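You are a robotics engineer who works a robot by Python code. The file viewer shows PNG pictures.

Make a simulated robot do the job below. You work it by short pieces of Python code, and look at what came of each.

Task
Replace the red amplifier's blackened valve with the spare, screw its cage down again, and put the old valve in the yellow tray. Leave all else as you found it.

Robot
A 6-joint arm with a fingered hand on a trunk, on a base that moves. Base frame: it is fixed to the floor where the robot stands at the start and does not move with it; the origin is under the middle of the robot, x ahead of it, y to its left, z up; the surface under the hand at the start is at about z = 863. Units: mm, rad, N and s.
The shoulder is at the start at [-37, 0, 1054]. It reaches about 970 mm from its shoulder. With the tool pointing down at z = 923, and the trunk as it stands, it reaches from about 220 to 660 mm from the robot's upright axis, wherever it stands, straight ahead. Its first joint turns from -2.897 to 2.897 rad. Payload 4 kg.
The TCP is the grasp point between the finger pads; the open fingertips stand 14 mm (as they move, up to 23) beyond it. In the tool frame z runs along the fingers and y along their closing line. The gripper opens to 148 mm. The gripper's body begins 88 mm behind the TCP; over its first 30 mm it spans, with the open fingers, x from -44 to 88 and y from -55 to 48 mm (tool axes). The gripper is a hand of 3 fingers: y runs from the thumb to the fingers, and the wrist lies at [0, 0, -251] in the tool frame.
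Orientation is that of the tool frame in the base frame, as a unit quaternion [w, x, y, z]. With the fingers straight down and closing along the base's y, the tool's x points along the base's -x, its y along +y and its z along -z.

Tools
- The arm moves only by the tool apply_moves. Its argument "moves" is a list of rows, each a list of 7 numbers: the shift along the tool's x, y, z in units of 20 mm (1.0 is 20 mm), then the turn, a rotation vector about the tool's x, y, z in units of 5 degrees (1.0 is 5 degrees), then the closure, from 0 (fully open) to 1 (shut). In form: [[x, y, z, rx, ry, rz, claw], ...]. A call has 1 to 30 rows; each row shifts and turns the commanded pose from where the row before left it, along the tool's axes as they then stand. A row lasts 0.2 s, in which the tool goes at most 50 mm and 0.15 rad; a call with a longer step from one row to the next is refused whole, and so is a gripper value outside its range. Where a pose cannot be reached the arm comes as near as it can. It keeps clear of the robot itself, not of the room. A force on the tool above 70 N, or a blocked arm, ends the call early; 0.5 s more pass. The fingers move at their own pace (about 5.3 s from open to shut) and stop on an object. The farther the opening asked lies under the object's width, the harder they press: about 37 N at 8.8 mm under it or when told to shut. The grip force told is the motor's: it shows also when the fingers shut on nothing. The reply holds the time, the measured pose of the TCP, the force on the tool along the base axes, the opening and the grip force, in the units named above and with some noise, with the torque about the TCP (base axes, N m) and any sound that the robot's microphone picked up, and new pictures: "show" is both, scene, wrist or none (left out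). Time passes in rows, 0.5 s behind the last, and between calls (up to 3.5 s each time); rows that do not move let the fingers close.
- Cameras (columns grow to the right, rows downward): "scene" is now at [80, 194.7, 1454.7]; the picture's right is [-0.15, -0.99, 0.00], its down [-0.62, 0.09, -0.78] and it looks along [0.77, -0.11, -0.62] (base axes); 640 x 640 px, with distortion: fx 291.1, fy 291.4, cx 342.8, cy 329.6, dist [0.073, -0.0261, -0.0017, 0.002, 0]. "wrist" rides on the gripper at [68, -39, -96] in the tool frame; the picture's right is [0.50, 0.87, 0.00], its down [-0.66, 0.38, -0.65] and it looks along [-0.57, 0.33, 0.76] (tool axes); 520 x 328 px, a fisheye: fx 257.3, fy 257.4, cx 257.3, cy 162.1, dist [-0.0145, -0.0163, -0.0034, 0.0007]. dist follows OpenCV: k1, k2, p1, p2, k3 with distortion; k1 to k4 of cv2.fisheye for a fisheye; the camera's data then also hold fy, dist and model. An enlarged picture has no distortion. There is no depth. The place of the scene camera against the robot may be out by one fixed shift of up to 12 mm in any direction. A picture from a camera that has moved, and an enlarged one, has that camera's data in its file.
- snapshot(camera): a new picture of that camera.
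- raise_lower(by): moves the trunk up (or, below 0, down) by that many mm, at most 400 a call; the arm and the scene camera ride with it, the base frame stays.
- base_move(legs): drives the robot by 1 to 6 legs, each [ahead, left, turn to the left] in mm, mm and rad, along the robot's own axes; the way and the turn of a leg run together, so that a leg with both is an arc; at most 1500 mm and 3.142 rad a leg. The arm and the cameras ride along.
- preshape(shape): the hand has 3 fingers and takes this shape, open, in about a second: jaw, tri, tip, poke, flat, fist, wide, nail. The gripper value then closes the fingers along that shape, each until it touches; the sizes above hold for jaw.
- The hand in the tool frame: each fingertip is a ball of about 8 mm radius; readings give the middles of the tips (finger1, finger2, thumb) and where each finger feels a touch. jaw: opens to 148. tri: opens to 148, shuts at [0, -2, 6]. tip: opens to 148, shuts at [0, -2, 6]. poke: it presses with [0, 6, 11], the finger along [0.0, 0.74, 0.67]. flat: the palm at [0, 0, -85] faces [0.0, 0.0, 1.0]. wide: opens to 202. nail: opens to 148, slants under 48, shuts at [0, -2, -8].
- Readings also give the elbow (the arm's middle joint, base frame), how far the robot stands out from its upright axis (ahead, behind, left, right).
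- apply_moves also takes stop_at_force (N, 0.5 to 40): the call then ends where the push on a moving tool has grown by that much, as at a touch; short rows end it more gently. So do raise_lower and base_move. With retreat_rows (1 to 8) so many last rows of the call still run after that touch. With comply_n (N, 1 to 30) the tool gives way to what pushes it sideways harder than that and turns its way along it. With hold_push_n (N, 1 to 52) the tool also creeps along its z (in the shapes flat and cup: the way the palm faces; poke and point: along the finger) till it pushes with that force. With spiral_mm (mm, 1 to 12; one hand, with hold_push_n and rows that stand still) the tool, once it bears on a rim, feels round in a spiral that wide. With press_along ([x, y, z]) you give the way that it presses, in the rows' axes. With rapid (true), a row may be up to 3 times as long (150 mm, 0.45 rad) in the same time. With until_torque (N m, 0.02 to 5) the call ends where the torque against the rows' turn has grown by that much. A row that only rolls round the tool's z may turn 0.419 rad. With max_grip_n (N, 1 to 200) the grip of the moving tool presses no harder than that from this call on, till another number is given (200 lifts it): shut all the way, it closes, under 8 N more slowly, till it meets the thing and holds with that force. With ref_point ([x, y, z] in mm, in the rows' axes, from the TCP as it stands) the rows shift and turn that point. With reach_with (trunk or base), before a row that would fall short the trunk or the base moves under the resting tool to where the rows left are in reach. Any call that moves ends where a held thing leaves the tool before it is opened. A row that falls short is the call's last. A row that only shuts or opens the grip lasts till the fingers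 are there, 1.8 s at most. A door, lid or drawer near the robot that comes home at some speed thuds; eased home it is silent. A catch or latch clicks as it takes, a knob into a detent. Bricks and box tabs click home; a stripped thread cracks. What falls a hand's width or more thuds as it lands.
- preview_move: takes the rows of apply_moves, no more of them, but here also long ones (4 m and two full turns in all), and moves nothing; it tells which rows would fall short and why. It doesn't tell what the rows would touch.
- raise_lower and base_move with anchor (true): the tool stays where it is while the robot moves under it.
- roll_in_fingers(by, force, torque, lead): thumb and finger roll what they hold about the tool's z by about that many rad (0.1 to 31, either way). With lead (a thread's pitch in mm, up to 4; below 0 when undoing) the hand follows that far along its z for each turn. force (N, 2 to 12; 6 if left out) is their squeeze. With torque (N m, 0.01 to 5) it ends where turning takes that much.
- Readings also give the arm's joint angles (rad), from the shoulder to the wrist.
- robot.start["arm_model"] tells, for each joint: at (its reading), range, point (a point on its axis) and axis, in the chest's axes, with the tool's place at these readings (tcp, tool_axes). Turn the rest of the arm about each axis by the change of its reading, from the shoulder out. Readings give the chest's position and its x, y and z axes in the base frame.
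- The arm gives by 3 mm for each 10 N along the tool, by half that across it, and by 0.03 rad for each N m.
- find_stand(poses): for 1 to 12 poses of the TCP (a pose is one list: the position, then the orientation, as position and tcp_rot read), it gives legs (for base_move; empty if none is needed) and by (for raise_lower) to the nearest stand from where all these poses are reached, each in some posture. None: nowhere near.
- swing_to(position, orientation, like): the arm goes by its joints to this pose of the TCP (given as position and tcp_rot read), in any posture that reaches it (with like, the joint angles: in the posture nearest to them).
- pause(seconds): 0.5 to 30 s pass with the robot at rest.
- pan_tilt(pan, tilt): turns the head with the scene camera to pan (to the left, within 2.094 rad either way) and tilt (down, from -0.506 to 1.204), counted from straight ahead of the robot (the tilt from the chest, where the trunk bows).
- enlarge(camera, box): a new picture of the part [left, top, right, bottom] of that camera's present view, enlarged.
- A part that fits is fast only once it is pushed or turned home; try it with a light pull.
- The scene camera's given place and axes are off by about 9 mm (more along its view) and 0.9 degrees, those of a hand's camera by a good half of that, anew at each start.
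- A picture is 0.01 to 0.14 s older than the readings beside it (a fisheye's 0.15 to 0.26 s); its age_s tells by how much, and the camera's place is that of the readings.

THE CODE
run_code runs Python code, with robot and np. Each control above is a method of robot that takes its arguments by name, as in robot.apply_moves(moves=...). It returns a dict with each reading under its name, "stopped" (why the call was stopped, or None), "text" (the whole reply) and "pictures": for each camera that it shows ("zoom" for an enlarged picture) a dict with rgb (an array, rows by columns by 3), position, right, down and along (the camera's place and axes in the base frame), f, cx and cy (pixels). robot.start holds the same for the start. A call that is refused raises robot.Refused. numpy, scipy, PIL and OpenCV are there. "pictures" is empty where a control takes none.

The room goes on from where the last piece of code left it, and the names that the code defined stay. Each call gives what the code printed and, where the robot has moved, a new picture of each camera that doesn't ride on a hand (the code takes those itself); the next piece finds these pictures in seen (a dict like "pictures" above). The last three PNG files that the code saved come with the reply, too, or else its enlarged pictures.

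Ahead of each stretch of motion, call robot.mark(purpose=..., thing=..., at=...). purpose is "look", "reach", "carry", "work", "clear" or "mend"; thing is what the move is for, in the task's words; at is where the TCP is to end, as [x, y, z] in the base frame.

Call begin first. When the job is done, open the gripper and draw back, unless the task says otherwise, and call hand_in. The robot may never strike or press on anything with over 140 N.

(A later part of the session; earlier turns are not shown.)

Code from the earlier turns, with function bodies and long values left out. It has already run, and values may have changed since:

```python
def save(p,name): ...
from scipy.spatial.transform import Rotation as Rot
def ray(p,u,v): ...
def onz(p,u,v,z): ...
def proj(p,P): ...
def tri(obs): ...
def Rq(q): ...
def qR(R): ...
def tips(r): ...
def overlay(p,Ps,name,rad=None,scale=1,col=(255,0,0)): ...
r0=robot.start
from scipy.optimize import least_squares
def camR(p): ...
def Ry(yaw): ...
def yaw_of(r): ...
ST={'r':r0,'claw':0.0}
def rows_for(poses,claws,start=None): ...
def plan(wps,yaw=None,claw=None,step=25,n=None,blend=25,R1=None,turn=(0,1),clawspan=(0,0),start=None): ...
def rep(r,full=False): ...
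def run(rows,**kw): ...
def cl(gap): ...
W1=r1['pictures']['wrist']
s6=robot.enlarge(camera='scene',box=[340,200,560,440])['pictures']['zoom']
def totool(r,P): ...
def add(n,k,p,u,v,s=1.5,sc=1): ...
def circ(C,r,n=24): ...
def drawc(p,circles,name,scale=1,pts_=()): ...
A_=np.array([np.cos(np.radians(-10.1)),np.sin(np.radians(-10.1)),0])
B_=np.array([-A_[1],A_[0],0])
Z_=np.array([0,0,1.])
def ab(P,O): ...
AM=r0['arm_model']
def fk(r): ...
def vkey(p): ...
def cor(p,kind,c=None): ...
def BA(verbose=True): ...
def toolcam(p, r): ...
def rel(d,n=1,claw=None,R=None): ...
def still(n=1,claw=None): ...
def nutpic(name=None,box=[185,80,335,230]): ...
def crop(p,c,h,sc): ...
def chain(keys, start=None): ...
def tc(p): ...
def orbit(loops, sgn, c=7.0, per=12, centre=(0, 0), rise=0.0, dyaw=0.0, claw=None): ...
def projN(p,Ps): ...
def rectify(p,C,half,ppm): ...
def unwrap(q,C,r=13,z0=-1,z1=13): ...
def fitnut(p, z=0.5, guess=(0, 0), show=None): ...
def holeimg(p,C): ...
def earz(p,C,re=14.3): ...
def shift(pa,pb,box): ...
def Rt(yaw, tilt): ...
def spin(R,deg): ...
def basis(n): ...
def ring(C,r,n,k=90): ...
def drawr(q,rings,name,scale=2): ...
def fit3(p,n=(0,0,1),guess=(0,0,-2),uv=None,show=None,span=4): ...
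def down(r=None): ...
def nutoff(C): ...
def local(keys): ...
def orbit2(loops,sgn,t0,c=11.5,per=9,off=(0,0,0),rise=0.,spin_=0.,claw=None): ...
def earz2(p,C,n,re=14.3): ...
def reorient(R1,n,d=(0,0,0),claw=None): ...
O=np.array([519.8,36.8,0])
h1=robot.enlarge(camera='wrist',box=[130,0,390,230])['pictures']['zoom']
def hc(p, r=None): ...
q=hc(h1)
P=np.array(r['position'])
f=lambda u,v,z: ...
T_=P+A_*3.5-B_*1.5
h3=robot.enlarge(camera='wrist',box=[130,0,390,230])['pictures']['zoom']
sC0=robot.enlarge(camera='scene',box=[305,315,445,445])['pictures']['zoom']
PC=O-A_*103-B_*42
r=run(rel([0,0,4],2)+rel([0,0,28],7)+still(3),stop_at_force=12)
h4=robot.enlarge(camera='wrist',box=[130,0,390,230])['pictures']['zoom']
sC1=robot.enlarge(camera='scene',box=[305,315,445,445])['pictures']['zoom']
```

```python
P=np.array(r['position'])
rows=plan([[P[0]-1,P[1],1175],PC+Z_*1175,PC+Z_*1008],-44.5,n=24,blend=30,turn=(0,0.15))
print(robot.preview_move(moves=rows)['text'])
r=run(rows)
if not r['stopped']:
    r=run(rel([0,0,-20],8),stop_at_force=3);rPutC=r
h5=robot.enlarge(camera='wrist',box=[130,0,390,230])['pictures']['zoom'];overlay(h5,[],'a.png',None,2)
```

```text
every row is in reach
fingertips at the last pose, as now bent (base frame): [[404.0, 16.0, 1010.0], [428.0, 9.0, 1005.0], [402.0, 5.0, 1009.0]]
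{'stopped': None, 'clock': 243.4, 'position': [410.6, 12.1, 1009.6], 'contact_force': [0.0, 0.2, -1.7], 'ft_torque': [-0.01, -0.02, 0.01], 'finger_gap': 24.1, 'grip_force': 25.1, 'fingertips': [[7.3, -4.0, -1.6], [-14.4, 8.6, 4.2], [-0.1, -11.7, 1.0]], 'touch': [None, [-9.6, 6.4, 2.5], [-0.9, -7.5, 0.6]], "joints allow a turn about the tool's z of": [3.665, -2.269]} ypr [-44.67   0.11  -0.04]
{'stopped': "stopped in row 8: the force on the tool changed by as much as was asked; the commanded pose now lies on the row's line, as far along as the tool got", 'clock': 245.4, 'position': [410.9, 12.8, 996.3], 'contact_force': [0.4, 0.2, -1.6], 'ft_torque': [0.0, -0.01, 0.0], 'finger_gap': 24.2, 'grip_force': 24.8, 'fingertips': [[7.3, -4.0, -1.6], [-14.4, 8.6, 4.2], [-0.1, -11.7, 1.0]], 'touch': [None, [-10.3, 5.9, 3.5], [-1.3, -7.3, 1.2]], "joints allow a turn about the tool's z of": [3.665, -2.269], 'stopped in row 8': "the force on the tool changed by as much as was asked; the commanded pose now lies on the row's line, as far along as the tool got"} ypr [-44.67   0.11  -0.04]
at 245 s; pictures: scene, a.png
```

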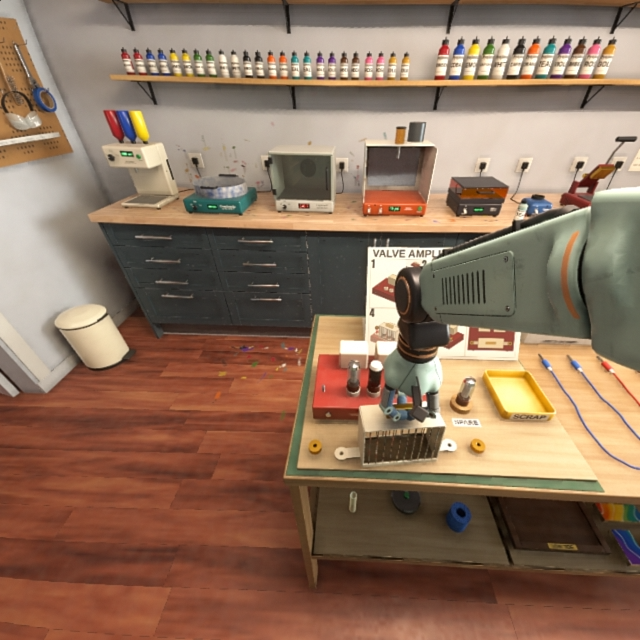

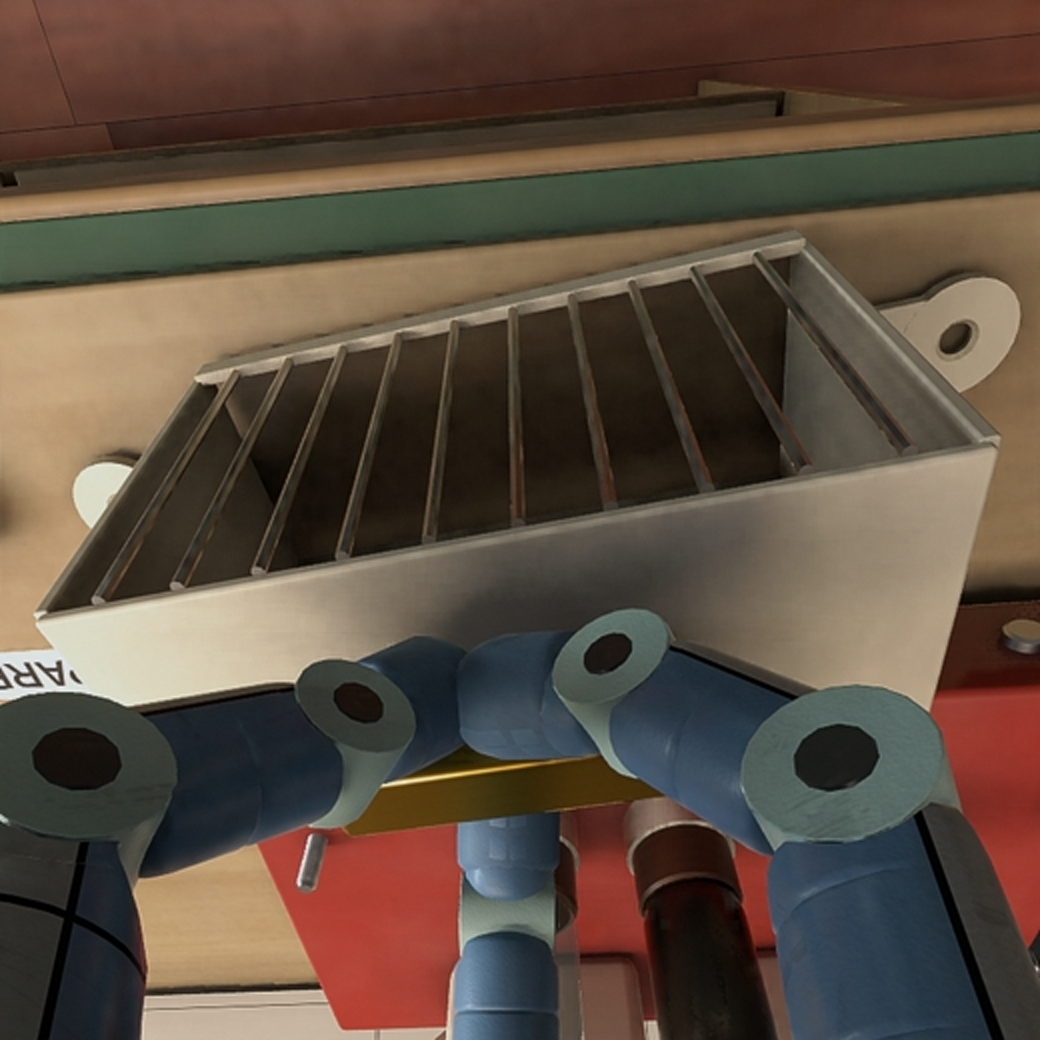

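```python
r=run(rel([0,0,-2],1)+still(2))
if r['mean force'][2]>-0.9:
    robot.mark(purpose='clear',thing="the cage",at=[411,13,1030])
    r=run(still(1,cl(46)))
    h6=robot.enlarge(camera='wrist',box=[130,0,390,230])['pictures']['zoom'];rh6=r
    robot.mark(purpose='reach',thing="the blackened valve",at=[520,37,1000])
    P=np.array(r['position'])
    rows=plan([[P[0],P[1],1050],O+Z_*1052,O+Z_*1036],-40.1,cl(42),n=12,blend=25,turn=(0.3,0.9),clawspan=(0.4,0.5));rows+=[[0,0,0,0,0,0,rows[-1][6]]]*2
    r=run(rows,show='both');rV=r;WV=r['pictures']['wrist']
    v1=robot.enlarge(camera='wrist',box=[170,20,350,200])['pictures']['zoom'];overlay(v1,[],'a.png',None,2)
    sV=robot.enlarge(camera='scene',box=[330,325,420,415])['pictures']['zoom'];overlay(sV,[],'b.png',None,1.6)
    overlay(WV,[],'c.png',None,2)
```

```text
{'stopped': None, 'clock': 246.2, 'position': [410.7, 13.3, 995.8], 'contact_force': [-0.1, -0.1, 2.2], 'mean force': [-0.7, -0.7, 2.17], 'ft_torque': [-0.04, -0.03, 0.0], 'finger_gap': 24.4, 'grip_force': 24.9, 'fingertips': [[7.3, -4.0, -1.6], [-13.2, 8.4, 3.9], [-0.1, -11.7, 1.0]], 'touch': [None, [-10.1, 4.5, 3.3], [-0.9, -8.4, 1.1]], "joints allow a turn about the tool's z of": [3.665, -2.269]} ypr [-44.41  -0.02   0.26]
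{'stopped': None, 'clock': 248.1, 'position': [409.3, 13.1, 994.1], 'contact_force': [-0.7, 1.1, 0.2], 'mean force': [-0.39, 0.26, 0.09], 'ft_torque': [-0.03, 0.01, 0.0], 'finger_gap': 48.2, 'grip_force': 0.1, 'fingertips': [[31.9, 20.6, 7.0], [-26.2, 15.9, 5.0], [0.3, -31.0, 5.5]], 'touch': [[25.6, 16.7, 6.8], None, None], "joints allow a turn about the tool's z of": [3.665, -2.269]} ypr [-44.56   0.11  -0.04]
{'stopped': None, 'clock': 251.2, 'position': [520.9, 34.9, 1036.5], 'contact_force': [0.4, -0.5, 0.5], 'mean force': [0.23, 0.06, -0.42], 'ft_torque': [-0.02, 0.0, 0.0], 'finger_gap': 41.0, 'grip_force': 0.0, 'fingertips': [[25.7, 14.1, 5.9], [-24.7, 14.3, 6.3], [-0.4, -29.0, 6.4]], "joints allow a turn about the tool's z of": [3.665, -2.094]} ypr [-40.24  -0.25  -0.03]
at 251 s; pictures: scene, a.png, b.png, c.png
```

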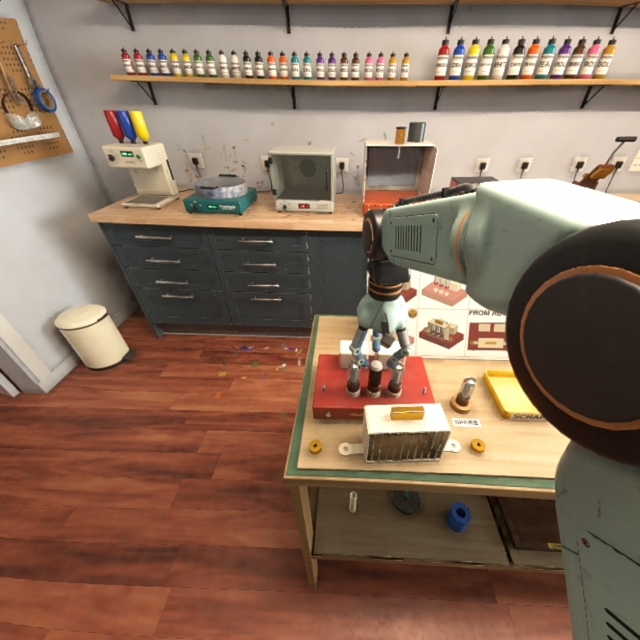

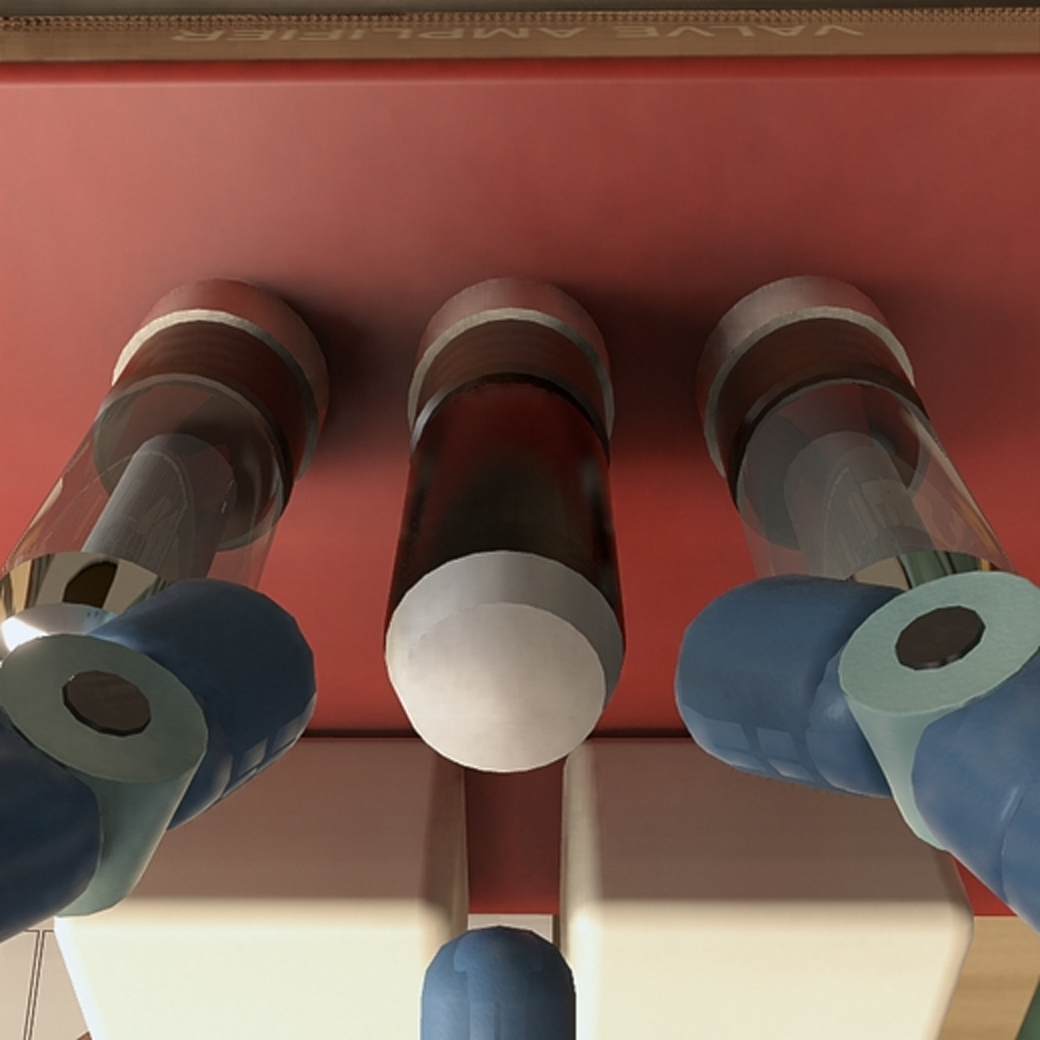

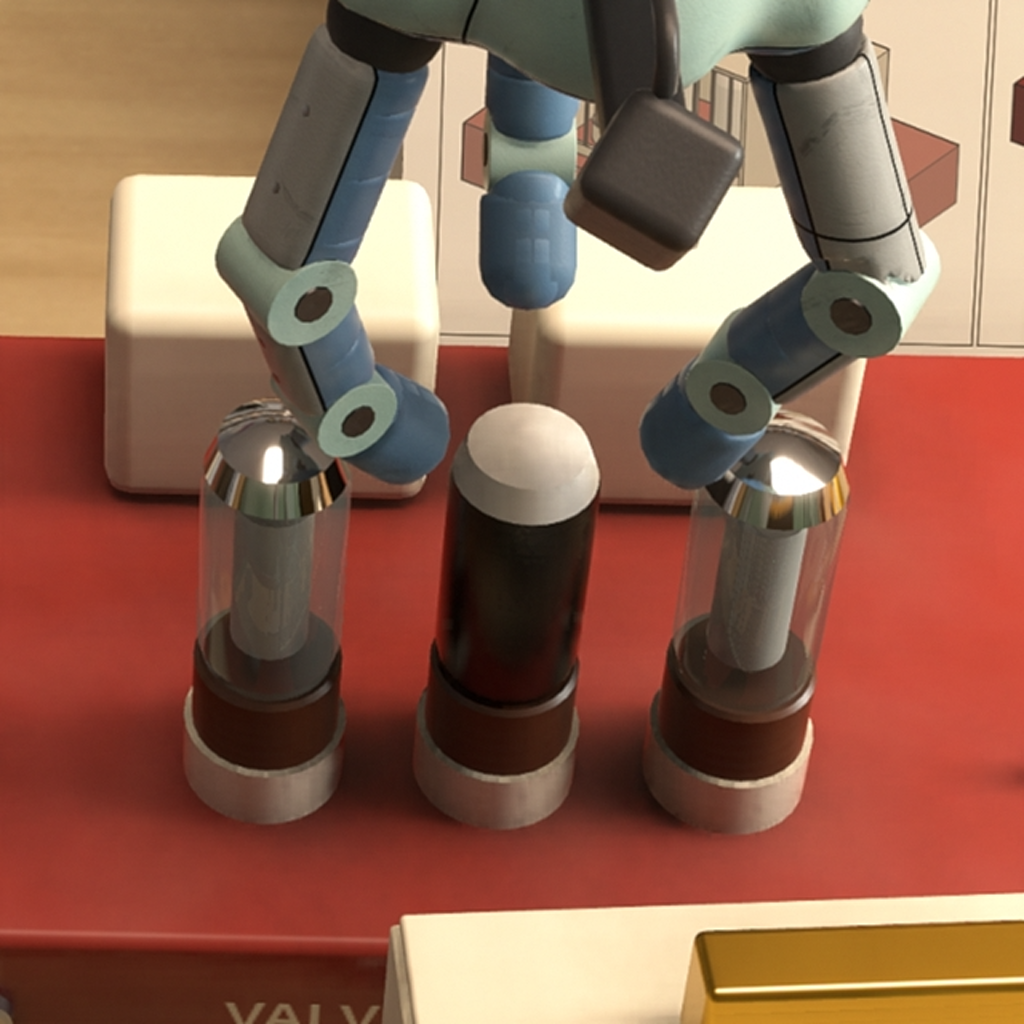

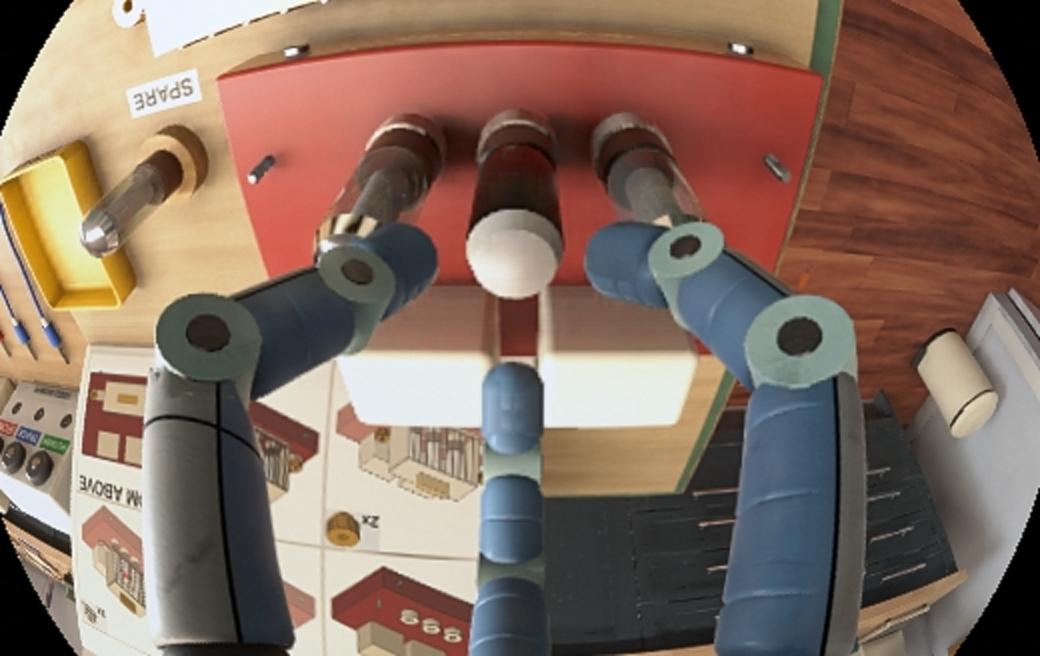

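```python
qw=hc(v1);qs=cor(sV,'s')
obsW={'sb':[(511,278),(450,298),(572,298)],'st':[(510,309),(408,410),(615,410)],'bb':[(510,320)],'bt':[(510,374)],'sh':[(505,550),(386,652),(625,652)],'tp':[(503,603),(402,688),(606,688),(503,772)]}
obsS={'sb':[(497,828)],'st':[(499,784),(416,722),(579,728)],'bb':[(499,775)],'bt':[(505,718),(432,660),(579,666)],'sh':[(528,525),(452,466),(600,474)],'tp':[(530,490),(468,444),(590,452),(527,404)]}
def vres(x):
    cx,cy,sx,sy,zst,zbt,zsh,ztp,rs,rb,rg,rt,z0=x
    M={'sb':(z0,rs),'st':(zst,rs),'bb':(zst,rb),'bt':(zbt,rb),'sh':(zsh,rg),'tp':(ztp,rt)};out=[]
    for q,ob,sc,c in((qw,obsW,2,(cx,cy)),(qs,obsS,1.6,(cx+sx,cy+sy))):
        for k,l in ob.items():
            for u,v in l: out.append(np.linalg.norm(onz(q,(u+.5)/sc-.5,(v+.5)/sc-.5,M[k][0])[:2]-c)-M[k][1])
    return np.r_[out,sx*.1,sy*.1,(z0-922)*.15]
s=least_squares(vres,[520,37,0,0,934,952,1002,1010,16,14.5,14,11,922]);print(s.x,s.fun.round(1));VM=s.x
P=np.array(r['position'])
print('valve from TCP',ab([s.x[0],s.x[1],s.x[6]],P))
for u in (150,178,838): print(ab(onz(qw,u/2,309/2,s.x[4]),P))
print([ab(onz(qs,u/1.6,v/1.6,s.x[4]),P) for u,v in ((265,778),(499,784),(733,789))])
qq=hc(WV);print('studs',[ (ab(onz(qq,u/2,v/2,943),P)) for u,v in((252,177),(786,176))])
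```

```text
[ 520.826   35.456   -1.321    2.615  937.529  954.967 1006.865 1013.408
   16.212   14.109   13.695   11.218  924.035] [ 0.2  0.2  0.3 -0.1 -0.3  0.2  0.4 -1.   0.2  0.1 -0.1  0.   0.2 -0.1
  0.1 -0.3 -0.1  0.3 -0.5 -0.2  0.4  0.2  0.1 -0.1 -0.2  0.1 -0.  -0.3
  0.2 -0.1 -0.1  0.3  0.3]
valve from TCP [ -0.17    0.534 -29.635]
[-16.464 -52.806 -98.971]
[-16.445 -48.635 -98.971]
[-16.013  49.123 -98.971]
[array([-17.969,  49.175, -98.971]), array([-18.127,   3.785, -98.971]), array([-18.039, -41.497, -98.971])]
studs [array([  -1.178, -112.882,  -93.5  ]), array([ -1.375, 114.591, -93.5  ])]
at 251 s; pictures: none, as the robot has not moved
```

```python
c=cl(34)
r=run(rel([-0.5,0.3,-8],1,c)+rel([0,0,-21],3,c)+rel([0,0,-6],2,c)+still(1,c),stop_at_force=4)
if not r['stopped']:
    r=run(still(3,1.0),max_grip_n=22);rV1=r
v2=robot.enlarge(camera='wrist',box=[170,40,350,220])['pictures']['zoom'];overlay(v2,[],'a.png',None,2)
sV2=robot.enlarge(camera='scene',box=[330,325,420,415])['pictures']['zoom'];overlay(sV2,[],'b.png',None,1.6)
```

```text
{'stopped': None, 'clock': 253.1, 'position': [520.7, 34.8, 1001.8], 'contact_force': [0.4, -0.4, -0.2], 'ft_torque': [0.0, 0.02, 0.0], 'finger_gap': 35.6, 'grip_force': 0.0, 'fingertips': [[21.2, 12.4, 6.3], [-21.1, 12.1, 6.3], [-0.5, -25.1, 5.8]], "joints allow a turn about the tool's z of": [3.665, -2.094]} ypr [-40.24  -0.25  -0.03]
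{'stopped': None, 'clock': 254.6, 'position': [520.6, 34.7, 1001.4], 'contact_force': [-0.2, -0.1, 0.1], 'mean force': [0.12, -0.2, -0.03], 'ft_torque': [-0.01, 0.04, 0.02], 'finger_gap': 25.7, 'grip_force': 15.6, 'fingertips': [[16.7, 9.8, 4.8], [-14.0, 7.8, 4.9], [0.2, -19.2, 5.1]], 'touch': [[14.3, 7.4, 5.7], [-10.0, 6.3, 4.6], [0.9, -14.9, 4.8]], "joints allow a turn about the tool's z of": [3.665, -2.094]} ypr [-40.09  -0.15  -0.07]
at 255 s; pictures: scene, a.png, b.png
```

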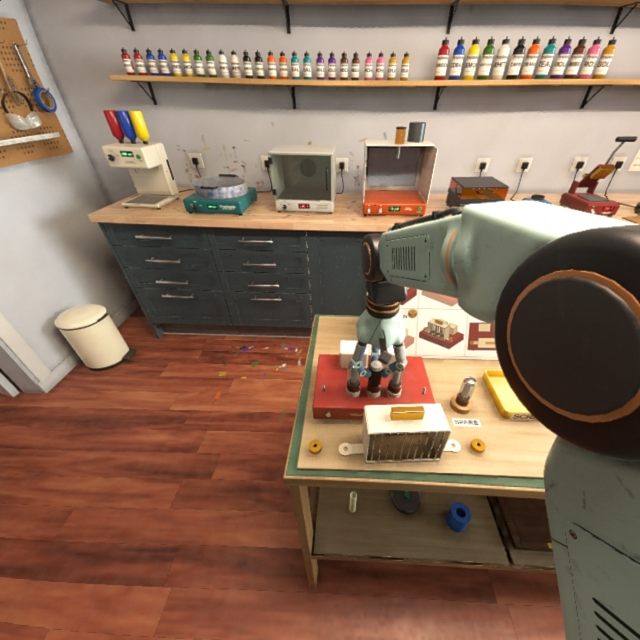

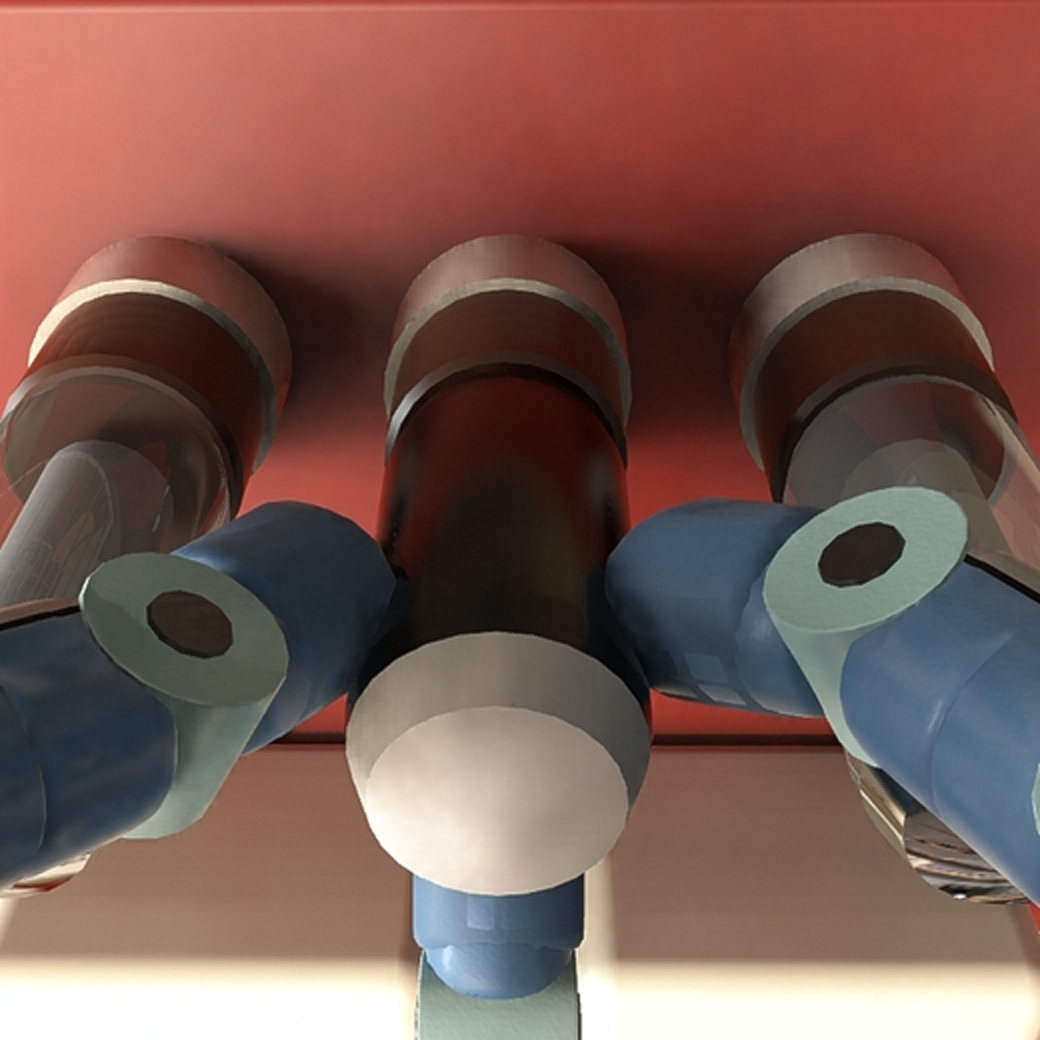

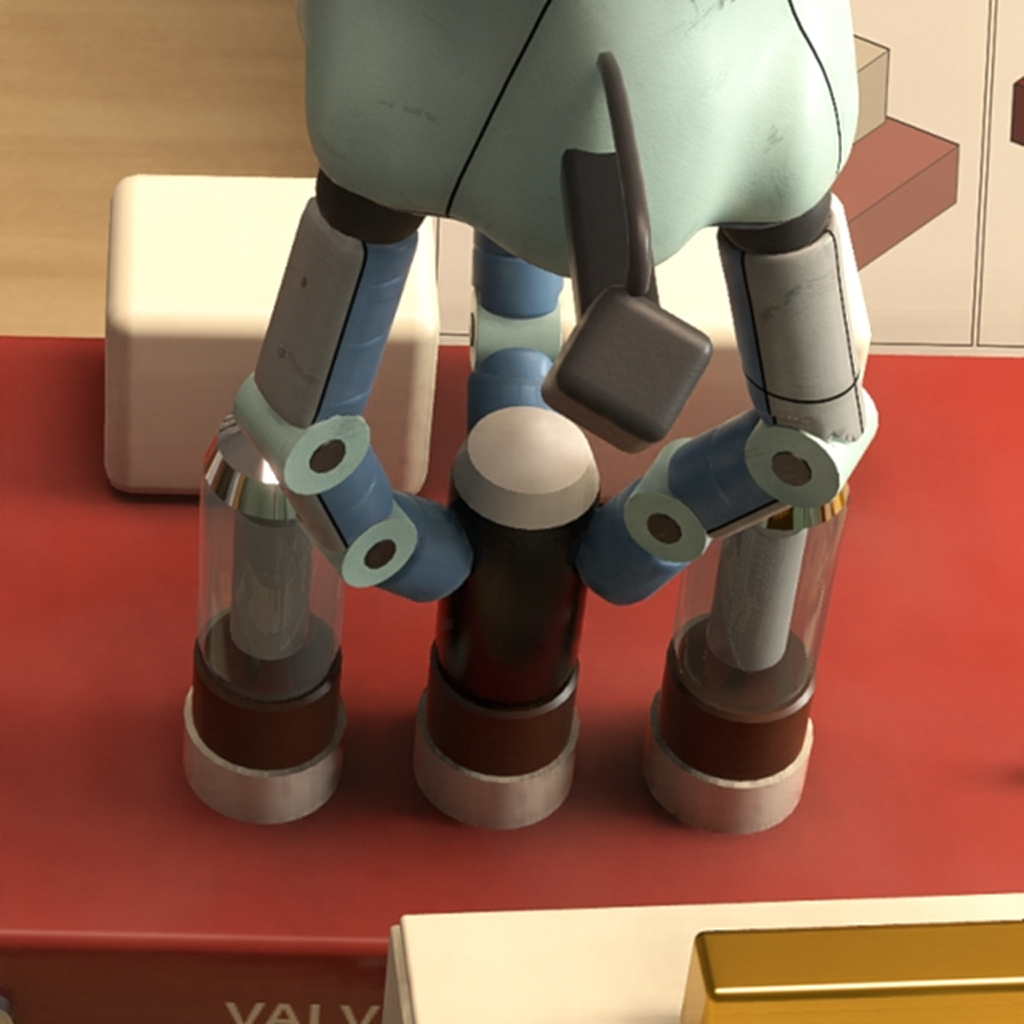

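```python
robot.mark(purpose='work',thing="the blackened valve",at=[520,35,1031])
r=run(rel([0,0,12],8)+rel([0,0,18],5)+still(2),stop_at_force=30);rV2=r
v3=robot.enlarge(camera='wrist',box=[170,40,350,220])['pictures']['zoom'];overlay(v3,[],'a.png',None,2)
sV3=robot.enlarge(camera='scene',box=[330,325,420,415])['pictures']['zoom'];overlay(sV3,[],'b.png',None,1.6)
```

```text
{'stopped': None, 'clock': 257.8, 'position': [519.9, 36.2, 1030.5], 'contact_force': [-0.2, 0.3, 0.6], 'mean force': [-0.01, -0.02, -0.32], 'ft_torque': [0.0, -0.01, 0.03], 'finger_gap': 25.3, 'grip_force': 15.2, 'fingertips': [[16.7, 9.8, 4.8], [-14.3, 9.5, 4.8], [-0.1, -18.5, 4.5]], 'touch': [[14.3, 6.5, 4.9], [-9.7, 7.0, 5.3], [0.7, -15.1, 5.2]], "joints allow a turn about the tool's z of": [3.665, -2.094], 'heard': 'pop'} ypr [-40.24  -0.29  -0.14]
at 258 s; pictures: scene, a.png, b.png
```

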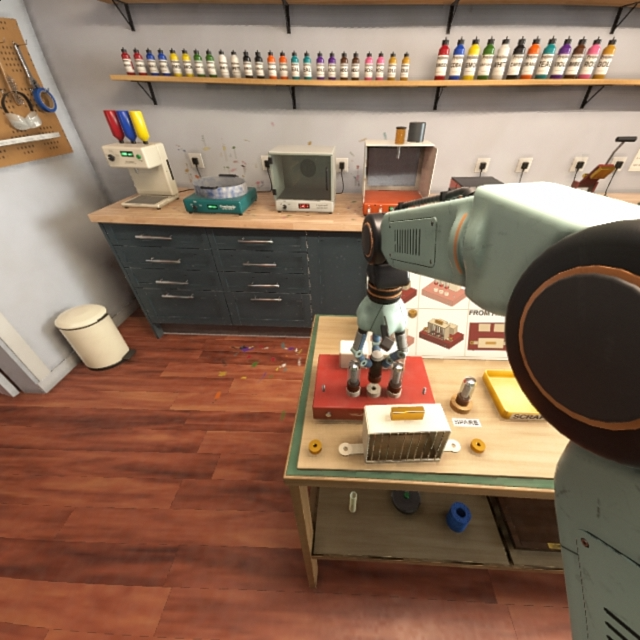

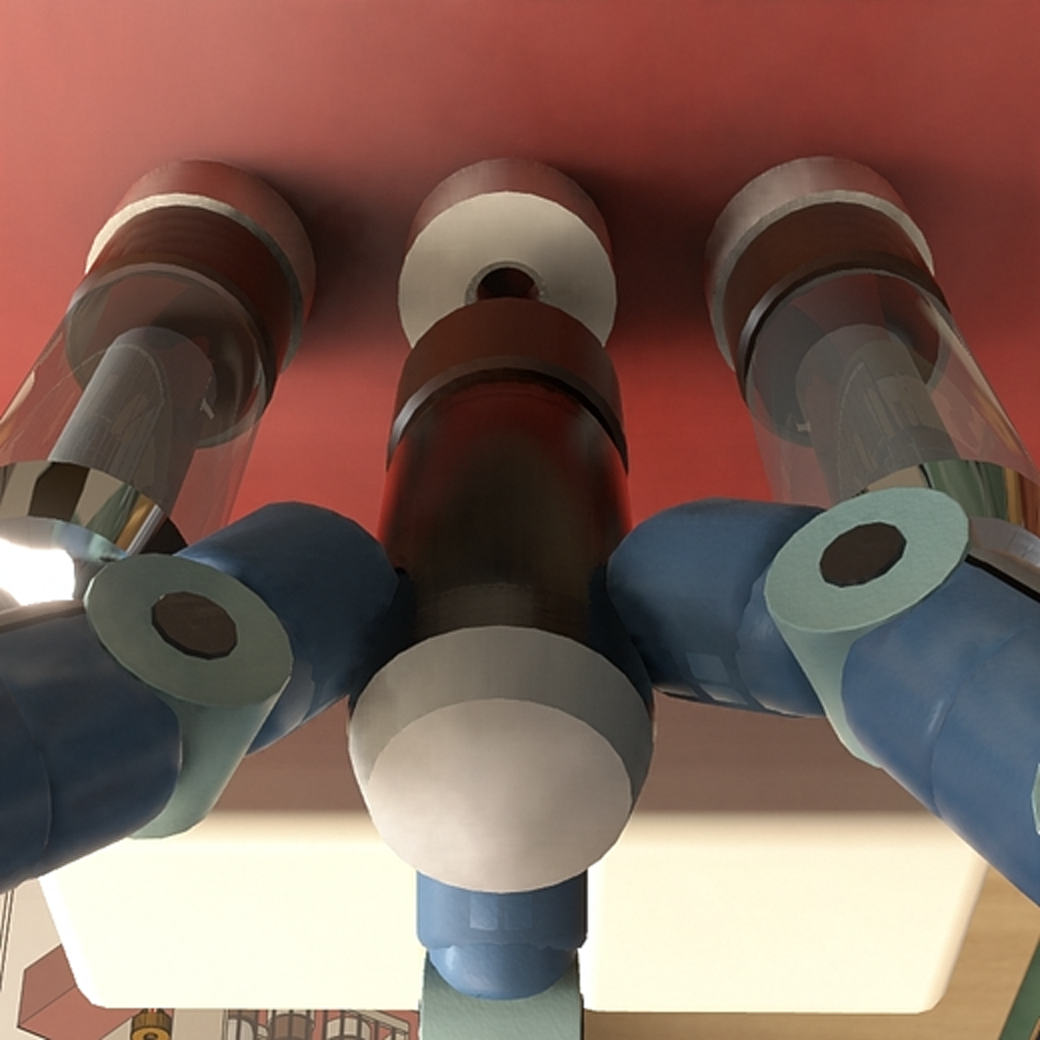

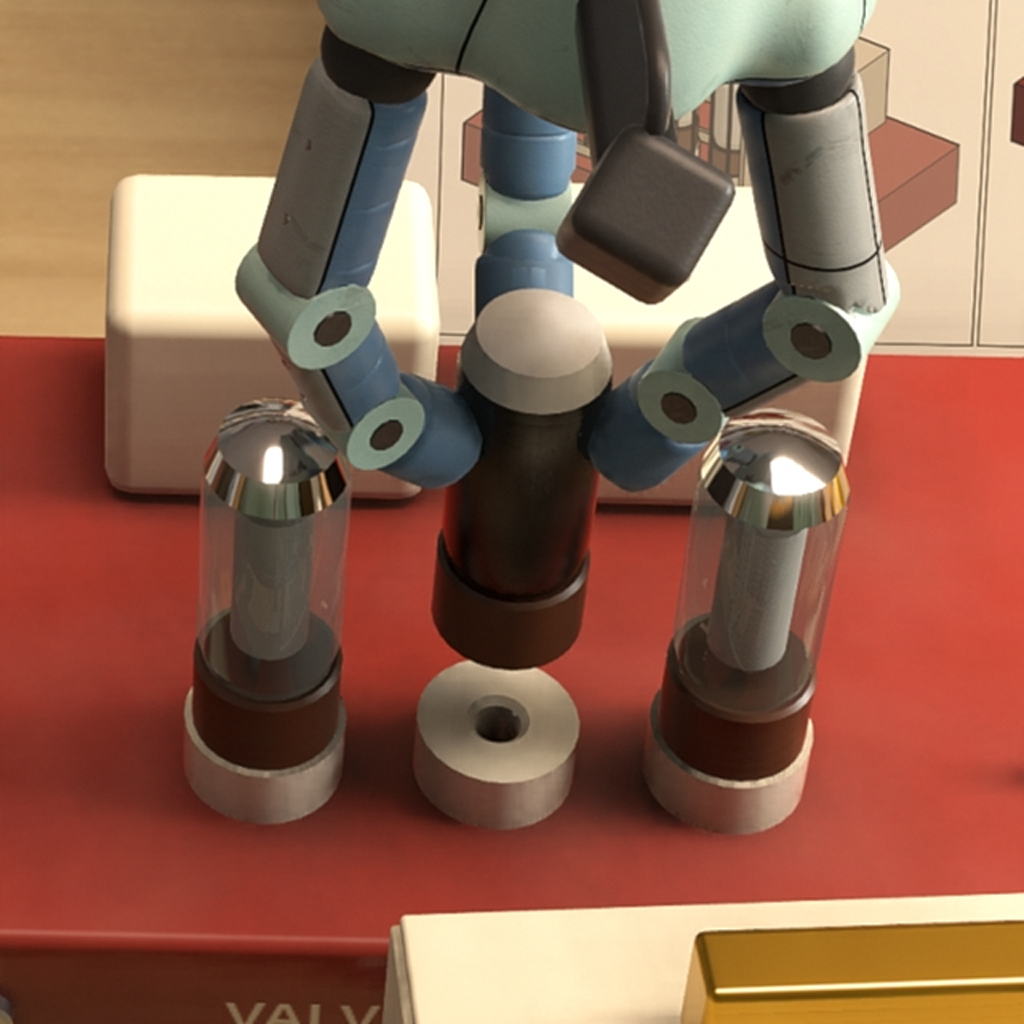

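```python
q6=cor(s6,'s');qW1=cor(W1,'w');qWH=hc(WV,rV)
print(tri([(q6,629/1.5,680/1.5),(qW1,160/2,147/2),(qWH,117/2,305/2)]),tri([(q6,793/1.5,682/1.5),(qW1,57/2,104/2),(qWH,56/2,306/2)]))
TR=np.array([onz(q6,u/1.5,v/1.5,895) for u,v in((624,678),(797,680),(897,845),(703,848))]);print(TR,TR.mean(0),np.linalg.norm(TR-np.roll(TR,1,0),axis=1),onz(q6,692/1.5,872/1.5,870))
TC=TR.mean(0)
def Rlay(psi,tau):
    u=np.array([np.cos(np.radians(psi)),np.sin(np.radians(psi)),0]);return Rot.from_rotvec(np.cross([0,0,-1],u)*np.radians(tau)).as_matrix()@Ry(psi-150),u
# simple IK on the given arm model, to see how the joints would travel
def fkq(q):
    P=np.array(AM['tcp'],float);R=np.array(AM['tool_axes']).T
    for i in range(6,-1,-1):
        a=np.array(AM['axis'][i])
        if not a.any(): continue
        M=Rot.from_rotvec(a/np.linalg.norm(a)*(q[i]-AM['at'][i])).as_matrix();p=np.array(AM['point'][i]);P=p+M@(P-p);R=M@R
    Cx=np.array(r0['chest axes']).T;return np.array(r0['chest position'])+Cx@P,Cx@R
def poses_of(rows):
    P=np.array(ST['r']['position'],float);R=Rq(ST['r']['tcp_rot']);out=[]
    for w_ in rows:
        P=P+R@np.array(w_[:3])*20;R=R@Rot.from_rotvec(np.radians(w_[3:6])*5).as_matrix();out.append((P,R))
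    return out
def joints(rows):
    q=np.array(ST['r']['joint angles']);out=[]
    for P,R in poses_of(rows):
        def f(x): p,r_=fkq(x);return np.r_[(p-P)/200,Rot.from_matrix(r_.T@R).as_rotvec(),(x-q)*1e-3]
        q=least_squares(f,q).x;out.append(q)
    return np.array(out)
Rl,u=Rlay(45,60);G_=TC-u*26;G_[2]=873+41.6;Pl=G_-Rl@[0,0,5];print(Pl)
P=np.array(r['position'])
rows=plan([[P[0],P[1],1122],[490,-150,1105],Pl+Z_*90,Pl+Z_*16],R1=Rl,n=28,blend=36,turn=(0.27,0.88))
print(robot.preview_move(moves=rows)['text'],np.abs(rows).max(0))
for (p,R_),q in zip(poses_of(rows),joints(rows)): print(p.round(),(p+R_@[0,0,78]).round(),q.round(2))
```

```text
(array([ 562.5, -261.4,  908. ]), [1.3, 0.6, 1.6]) (array([ 554.9, -376.1,  892.4]), [1.6, 1.7, 0.6])
[[ 573.958 -268.964  895.   ]
 [ 555.879 -379.048  895.   ]
 [ 430.633 -353.541  895.   ]
 [ 444.842 -244.293  895.   ]] [ 501.328 -311.462  895.   ] [131.452 111.558 127.817 110.168] [ 446.209 -247.496  870.   ]
[ 479.881 -332.908  917.1  ]
every row is in reach
fingertips at the last pose, as now bent (base frame): [[492.0, -322.0, 946.0], [493.0, -342.0, 922.0], [470.0, -321.0, 921.0]] [1.105 0.969 0.84  0.84  0.444 0.881 1.   ]
[ 520.   36. 1041.] [520.  36. 963.] [-0.07  0.33 -0.    1.37 -0.02  1.26 -0.79]
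[ 520.   36. 1053.] [520.  36. 975.] [-0.07  0.33 -0.    1.34 -0.02  1.29 -0.79]
[ 520.   36. 1067.] [520.  36. 989.] [-0.07  0.32 -0.    1.31 -0.02  1.33 -0.79]
[ 520.   36. 1082.] [ 520.   36. 1004.] [-0.07  0.32 -0.    1.28 -0.02  1.37 -0.79]
[ 520.   35. 1099.] [ 520.   34. 1021.] [-0.07  0.31 -0.    1.24 -0.02  1.41 -0.8 ]
[ 518.   25. 1114.] [ 518.   24. 1036.] [-0.05  0.3  -0.    1.21 -0.01  1.45 -0.82]
[ 515.    6. 1119.] [ 515.    6. 1041.] [-0.01  0.29 -0.    1.21 -0.01  1.46 -0.85]
[ 512.  -14. 1117.] [ 512.  -15. 1039.] [ 0.03  0.28  0.    1.23  0.    1.45 -0.9 ]
[ 508.  -36. 1115.] [ 509.  -35. 1037.] [ 0.08  0.27  0.    1.25  0.02  1.44 -0.94]
[ 505.  -59. 1113.] [ 507.  -52. 1036.] [ 0.17  0.26  0.    1.28  0.12  1.41 -0.97]
[ 501.  -82. 1111.] [ 505.  -70. 1034.] [ 0.26  0.26 -0.    1.3   0.21  1.4  -1.  ]
[ 497. -106. 1109.] [ 504.  -88. 1033.] [ 0.35  0.26 -0.    1.32  0.31  1.4  -1.03]
[ 493. -130. 1106.] [ 503. -106. 1032.] [ 0.44  0.28 -0.    1.33  0.41  1.4  -1.06]
[ 491. -153. 1100.] [ 503. -125. 1029.] [ 0.52  0.3   0.    1.34  0.5   1.41 -1.09]
[ 489. -176. 1091.] [ 505. -143. 1022.] [ 0.59  0.33  0.    1.36  0.59  1.41 -1.12]
[ 487. -198. 1079.] [ 508. -161. 1014.] [ 0.66  0.37  0.    1.37  0.68  1.41 -1.14]
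[ 486. -219. 1068.] [ 510. -179. 1006.] [ 0.72  0.41 -0.    1.37  0.76  1.42 -1.15]
[ 485. -240. 1057.] [ 513. -197.  998.] [ 0.77  0.46 -0.    1.37  0.84  1.43 -1.16]
[ 484. -260. 1046.] [ 516. -215.  991.] [ 0.82  0.51 -0.    1.37  0.91  1.44 -1.16]
[ 483. -279. 1036.] [ 519. -233.  985.] [ 0.86  0.56 -0.    1.36  0.98  1.45 -1.16]
[ 482. -298. 1026.] [ 522. -250.  979.] [ 0.9   0.6  -0.    1.35  1.04  1.47 -1.15]
[ 481. -314. 1015.] [ 525. -266.  972.] [ 0.93  0.65 -0.    1.35  1.1   1.48 -1.15]
[ 480. -326. 1001.] [ 527. -278.  961.] [ 0.95  0.69 -0.    1.36  1.16  1.48 -1.15]
[ 480. -331.  985.] [ 528. -284.  946.] [ 0.95  0.72 -0.    1.35  1.18  1.47 -1.17]
[ 480. -333.  970.] [ 528. -285.  931.] [ 0.95  0.75 -0.    1.35  1.18  1.46 -1.19]
[ 480. -333.  956.] [ 528. -285.  917.] [ 0.95  0.77 -0.    1.36  1.18  1.45 -1.21]
[ 480. -333.  944.] [ 528. -285.  905.] [ 0.94  0.79 -0.    1.36  1.19  1.44 -1.23]
[ 480. -333.  933.] [ 528. -285.  894.] [ 0.94  0.81 -0.    1.36  1.19  1.43 -1.25]
at 258 s; pictures: scene
```

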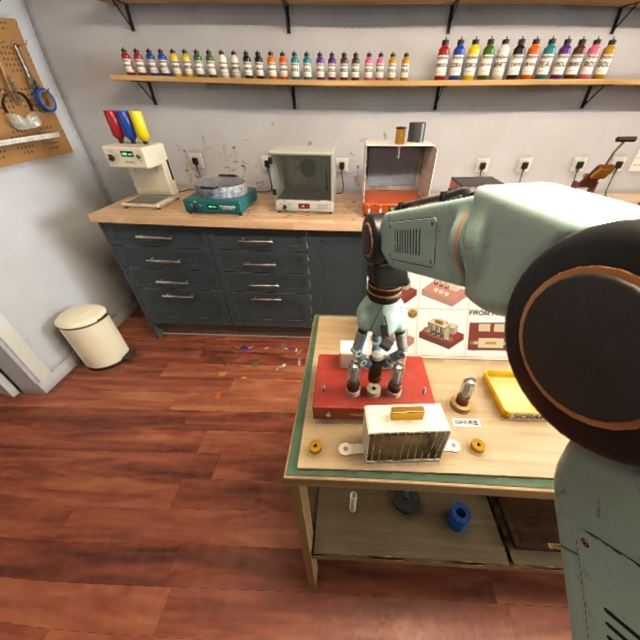

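```python
robot.mark(purpose='carry',thing="the old valve, to the yellow tray",at=[float(x) for x in Pl.round()])
r=run(rows+[[0,0,0,0,0,0,1.0]]*2,show='both')
overlay(r['pictures']['wrist'],[],'a.png',None,2)
sT=robot.enlarge(camera='scene',box=[470,345,590,445])['pictures']['zoom'];overlay(sT,[],'b.png',None,1.6)
```

```text
{'stopped': None, 'clock': 264.0, 'position': [481.8, -330.8, 931.7], 'contact_force': [0.2, -0.4, -0.4], 'mean force': [0.05, -0.11, -0.63], 'ft_torque': [-0.01, 0.01, 0.02], 'finger_gap': 25.2, 'grip_force': 15.6, 'fingertips': [[16.7, 9.8, 4.8], [-14.3, 9.5, 4.8], [-0.1, -18.5, 4.5]], 'touch': [[14.0, 7.5, 5.0], [-10.2, 6.0, 5.5], [1.3, -14.5, 4.9]], "joints allow a turn about the tool's z of": [4.189, -1.745]} ypr [-85.38  48.71  41.1 ]
at 264 s; pictures: scene, a.png, b.png
```

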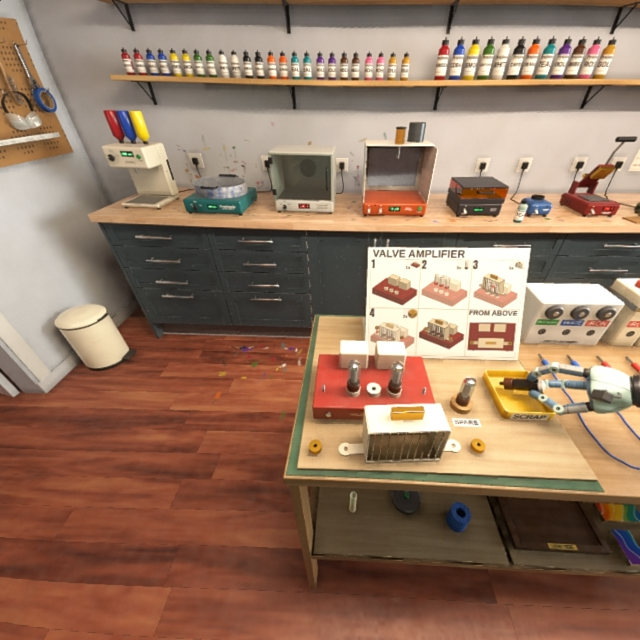

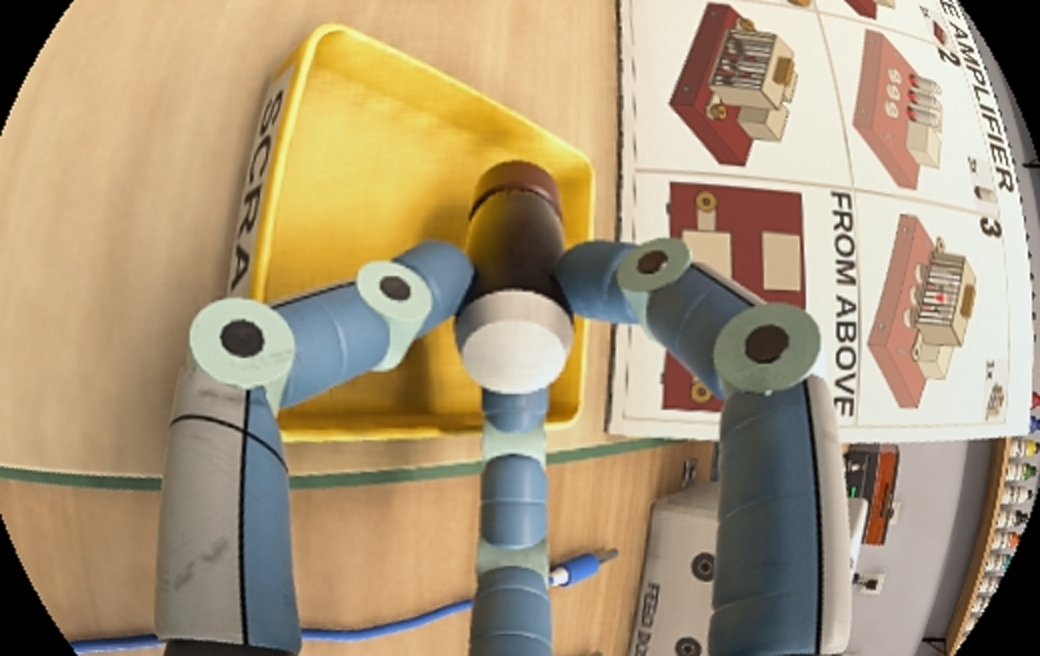

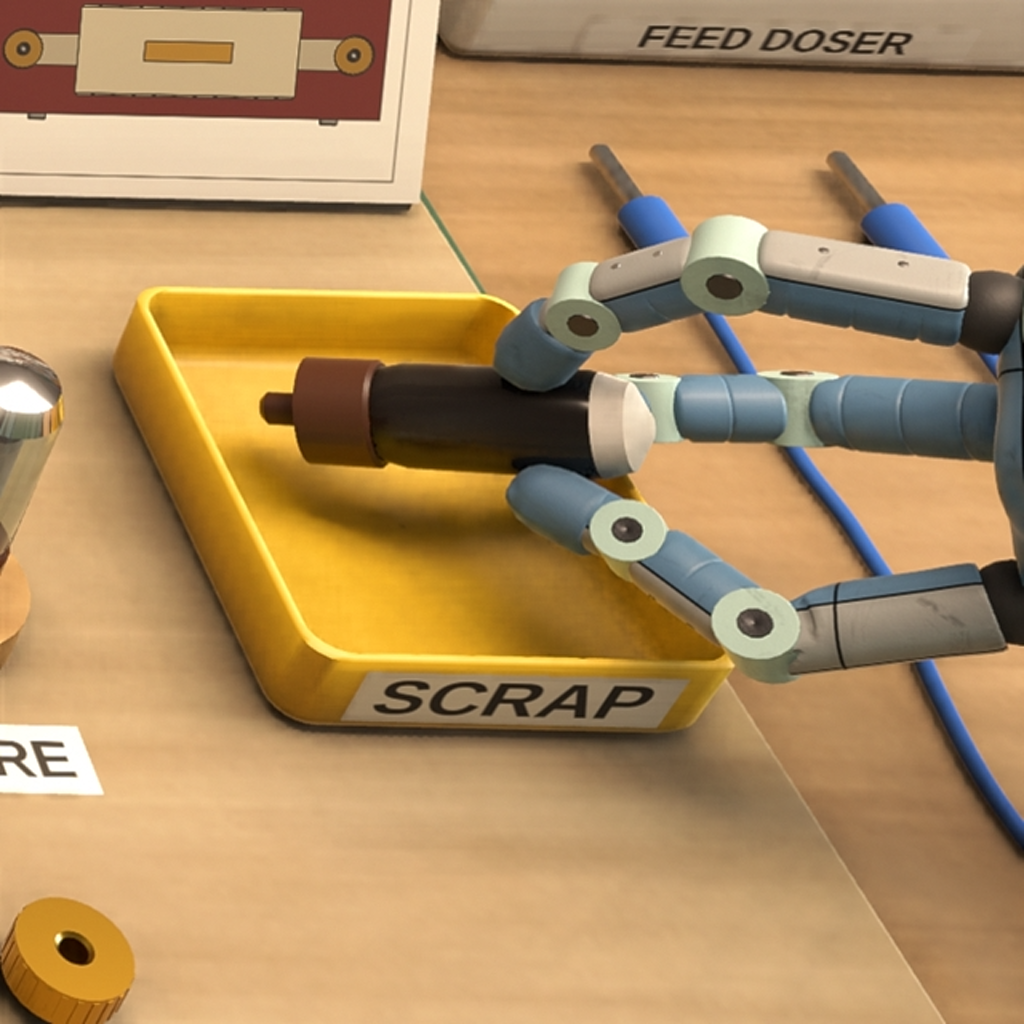

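```python
r=run(rel([0,0,-19],8),stop_at_force=1.8)
robot.mark(purpose='clear',thing="the old valve",at=[465,-345,960])
r=run(still(1,cl(30))+still(1,cl(40)),show='both')
overlay(r['pictures']['wrist'],[],'a.png',None,2)
sT=robot.enlarge(camera='scene',box=[470,345,590,445])['pictures']['zoom'];overlay(sT,[],'b.png',None,1.6)
```

```text
{'stopped': "stopped in row 7: the force on the tool changed by as much as was asked; the commanded pose now lies on the row's line, as far along as the tool got", 'clock': 265.9, 'position': [481.1, -332.1, 920.0], 'contact_force': [0.9, 0.0, 0.3], 'ft_torque': [-0.07, -0.03, 0.02], 'finger_gap': 25.3, 'grip_force': 18.1, 'fingertips': [[18.5, 10.2, 4.8], [-14.3, 9.5, 4.8], [-0.1, -18.5, 4.5]], 'touch': [[14.1, 6.8, 4.5], [-8.9, 6.4, 4.8], [0.6, -13.7, 4.9]], "joints allow a turn about the tool's z of": [4.189, -1.745], 'stopped in row 7': "the force on the tool changed by as much as was asked; the commanded pose now lies on the row's line, as far along as the tool got"} ypr [-85.38  48.62  41.18]
{'stopped': None, 'clock': 267.3, 'position': [481.9, -332.6, 921.4], 'contact_force': [-1.2, 1.2, 5.3], 'mean force': [-0.27, 0.38, 2.0], 'ft_torque': [-0.17, -0.08, 0.01], 'finger_gap': 41.5, 'grip_force': 0.1, 'fingertips': [[23.8, 13.4, 5.3], [-22.4, 14.8, 5.5], [-0.1, -28.4, 6.1]], 'touch': [None, [-36.8, 16.7, -0.5], None], "joints allow a turn about the tool's z of": [4.189, -1.745]} ypr [-85.17  48.49  41.35]
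at 268 s; pictures: scene, a.png, b.png
```

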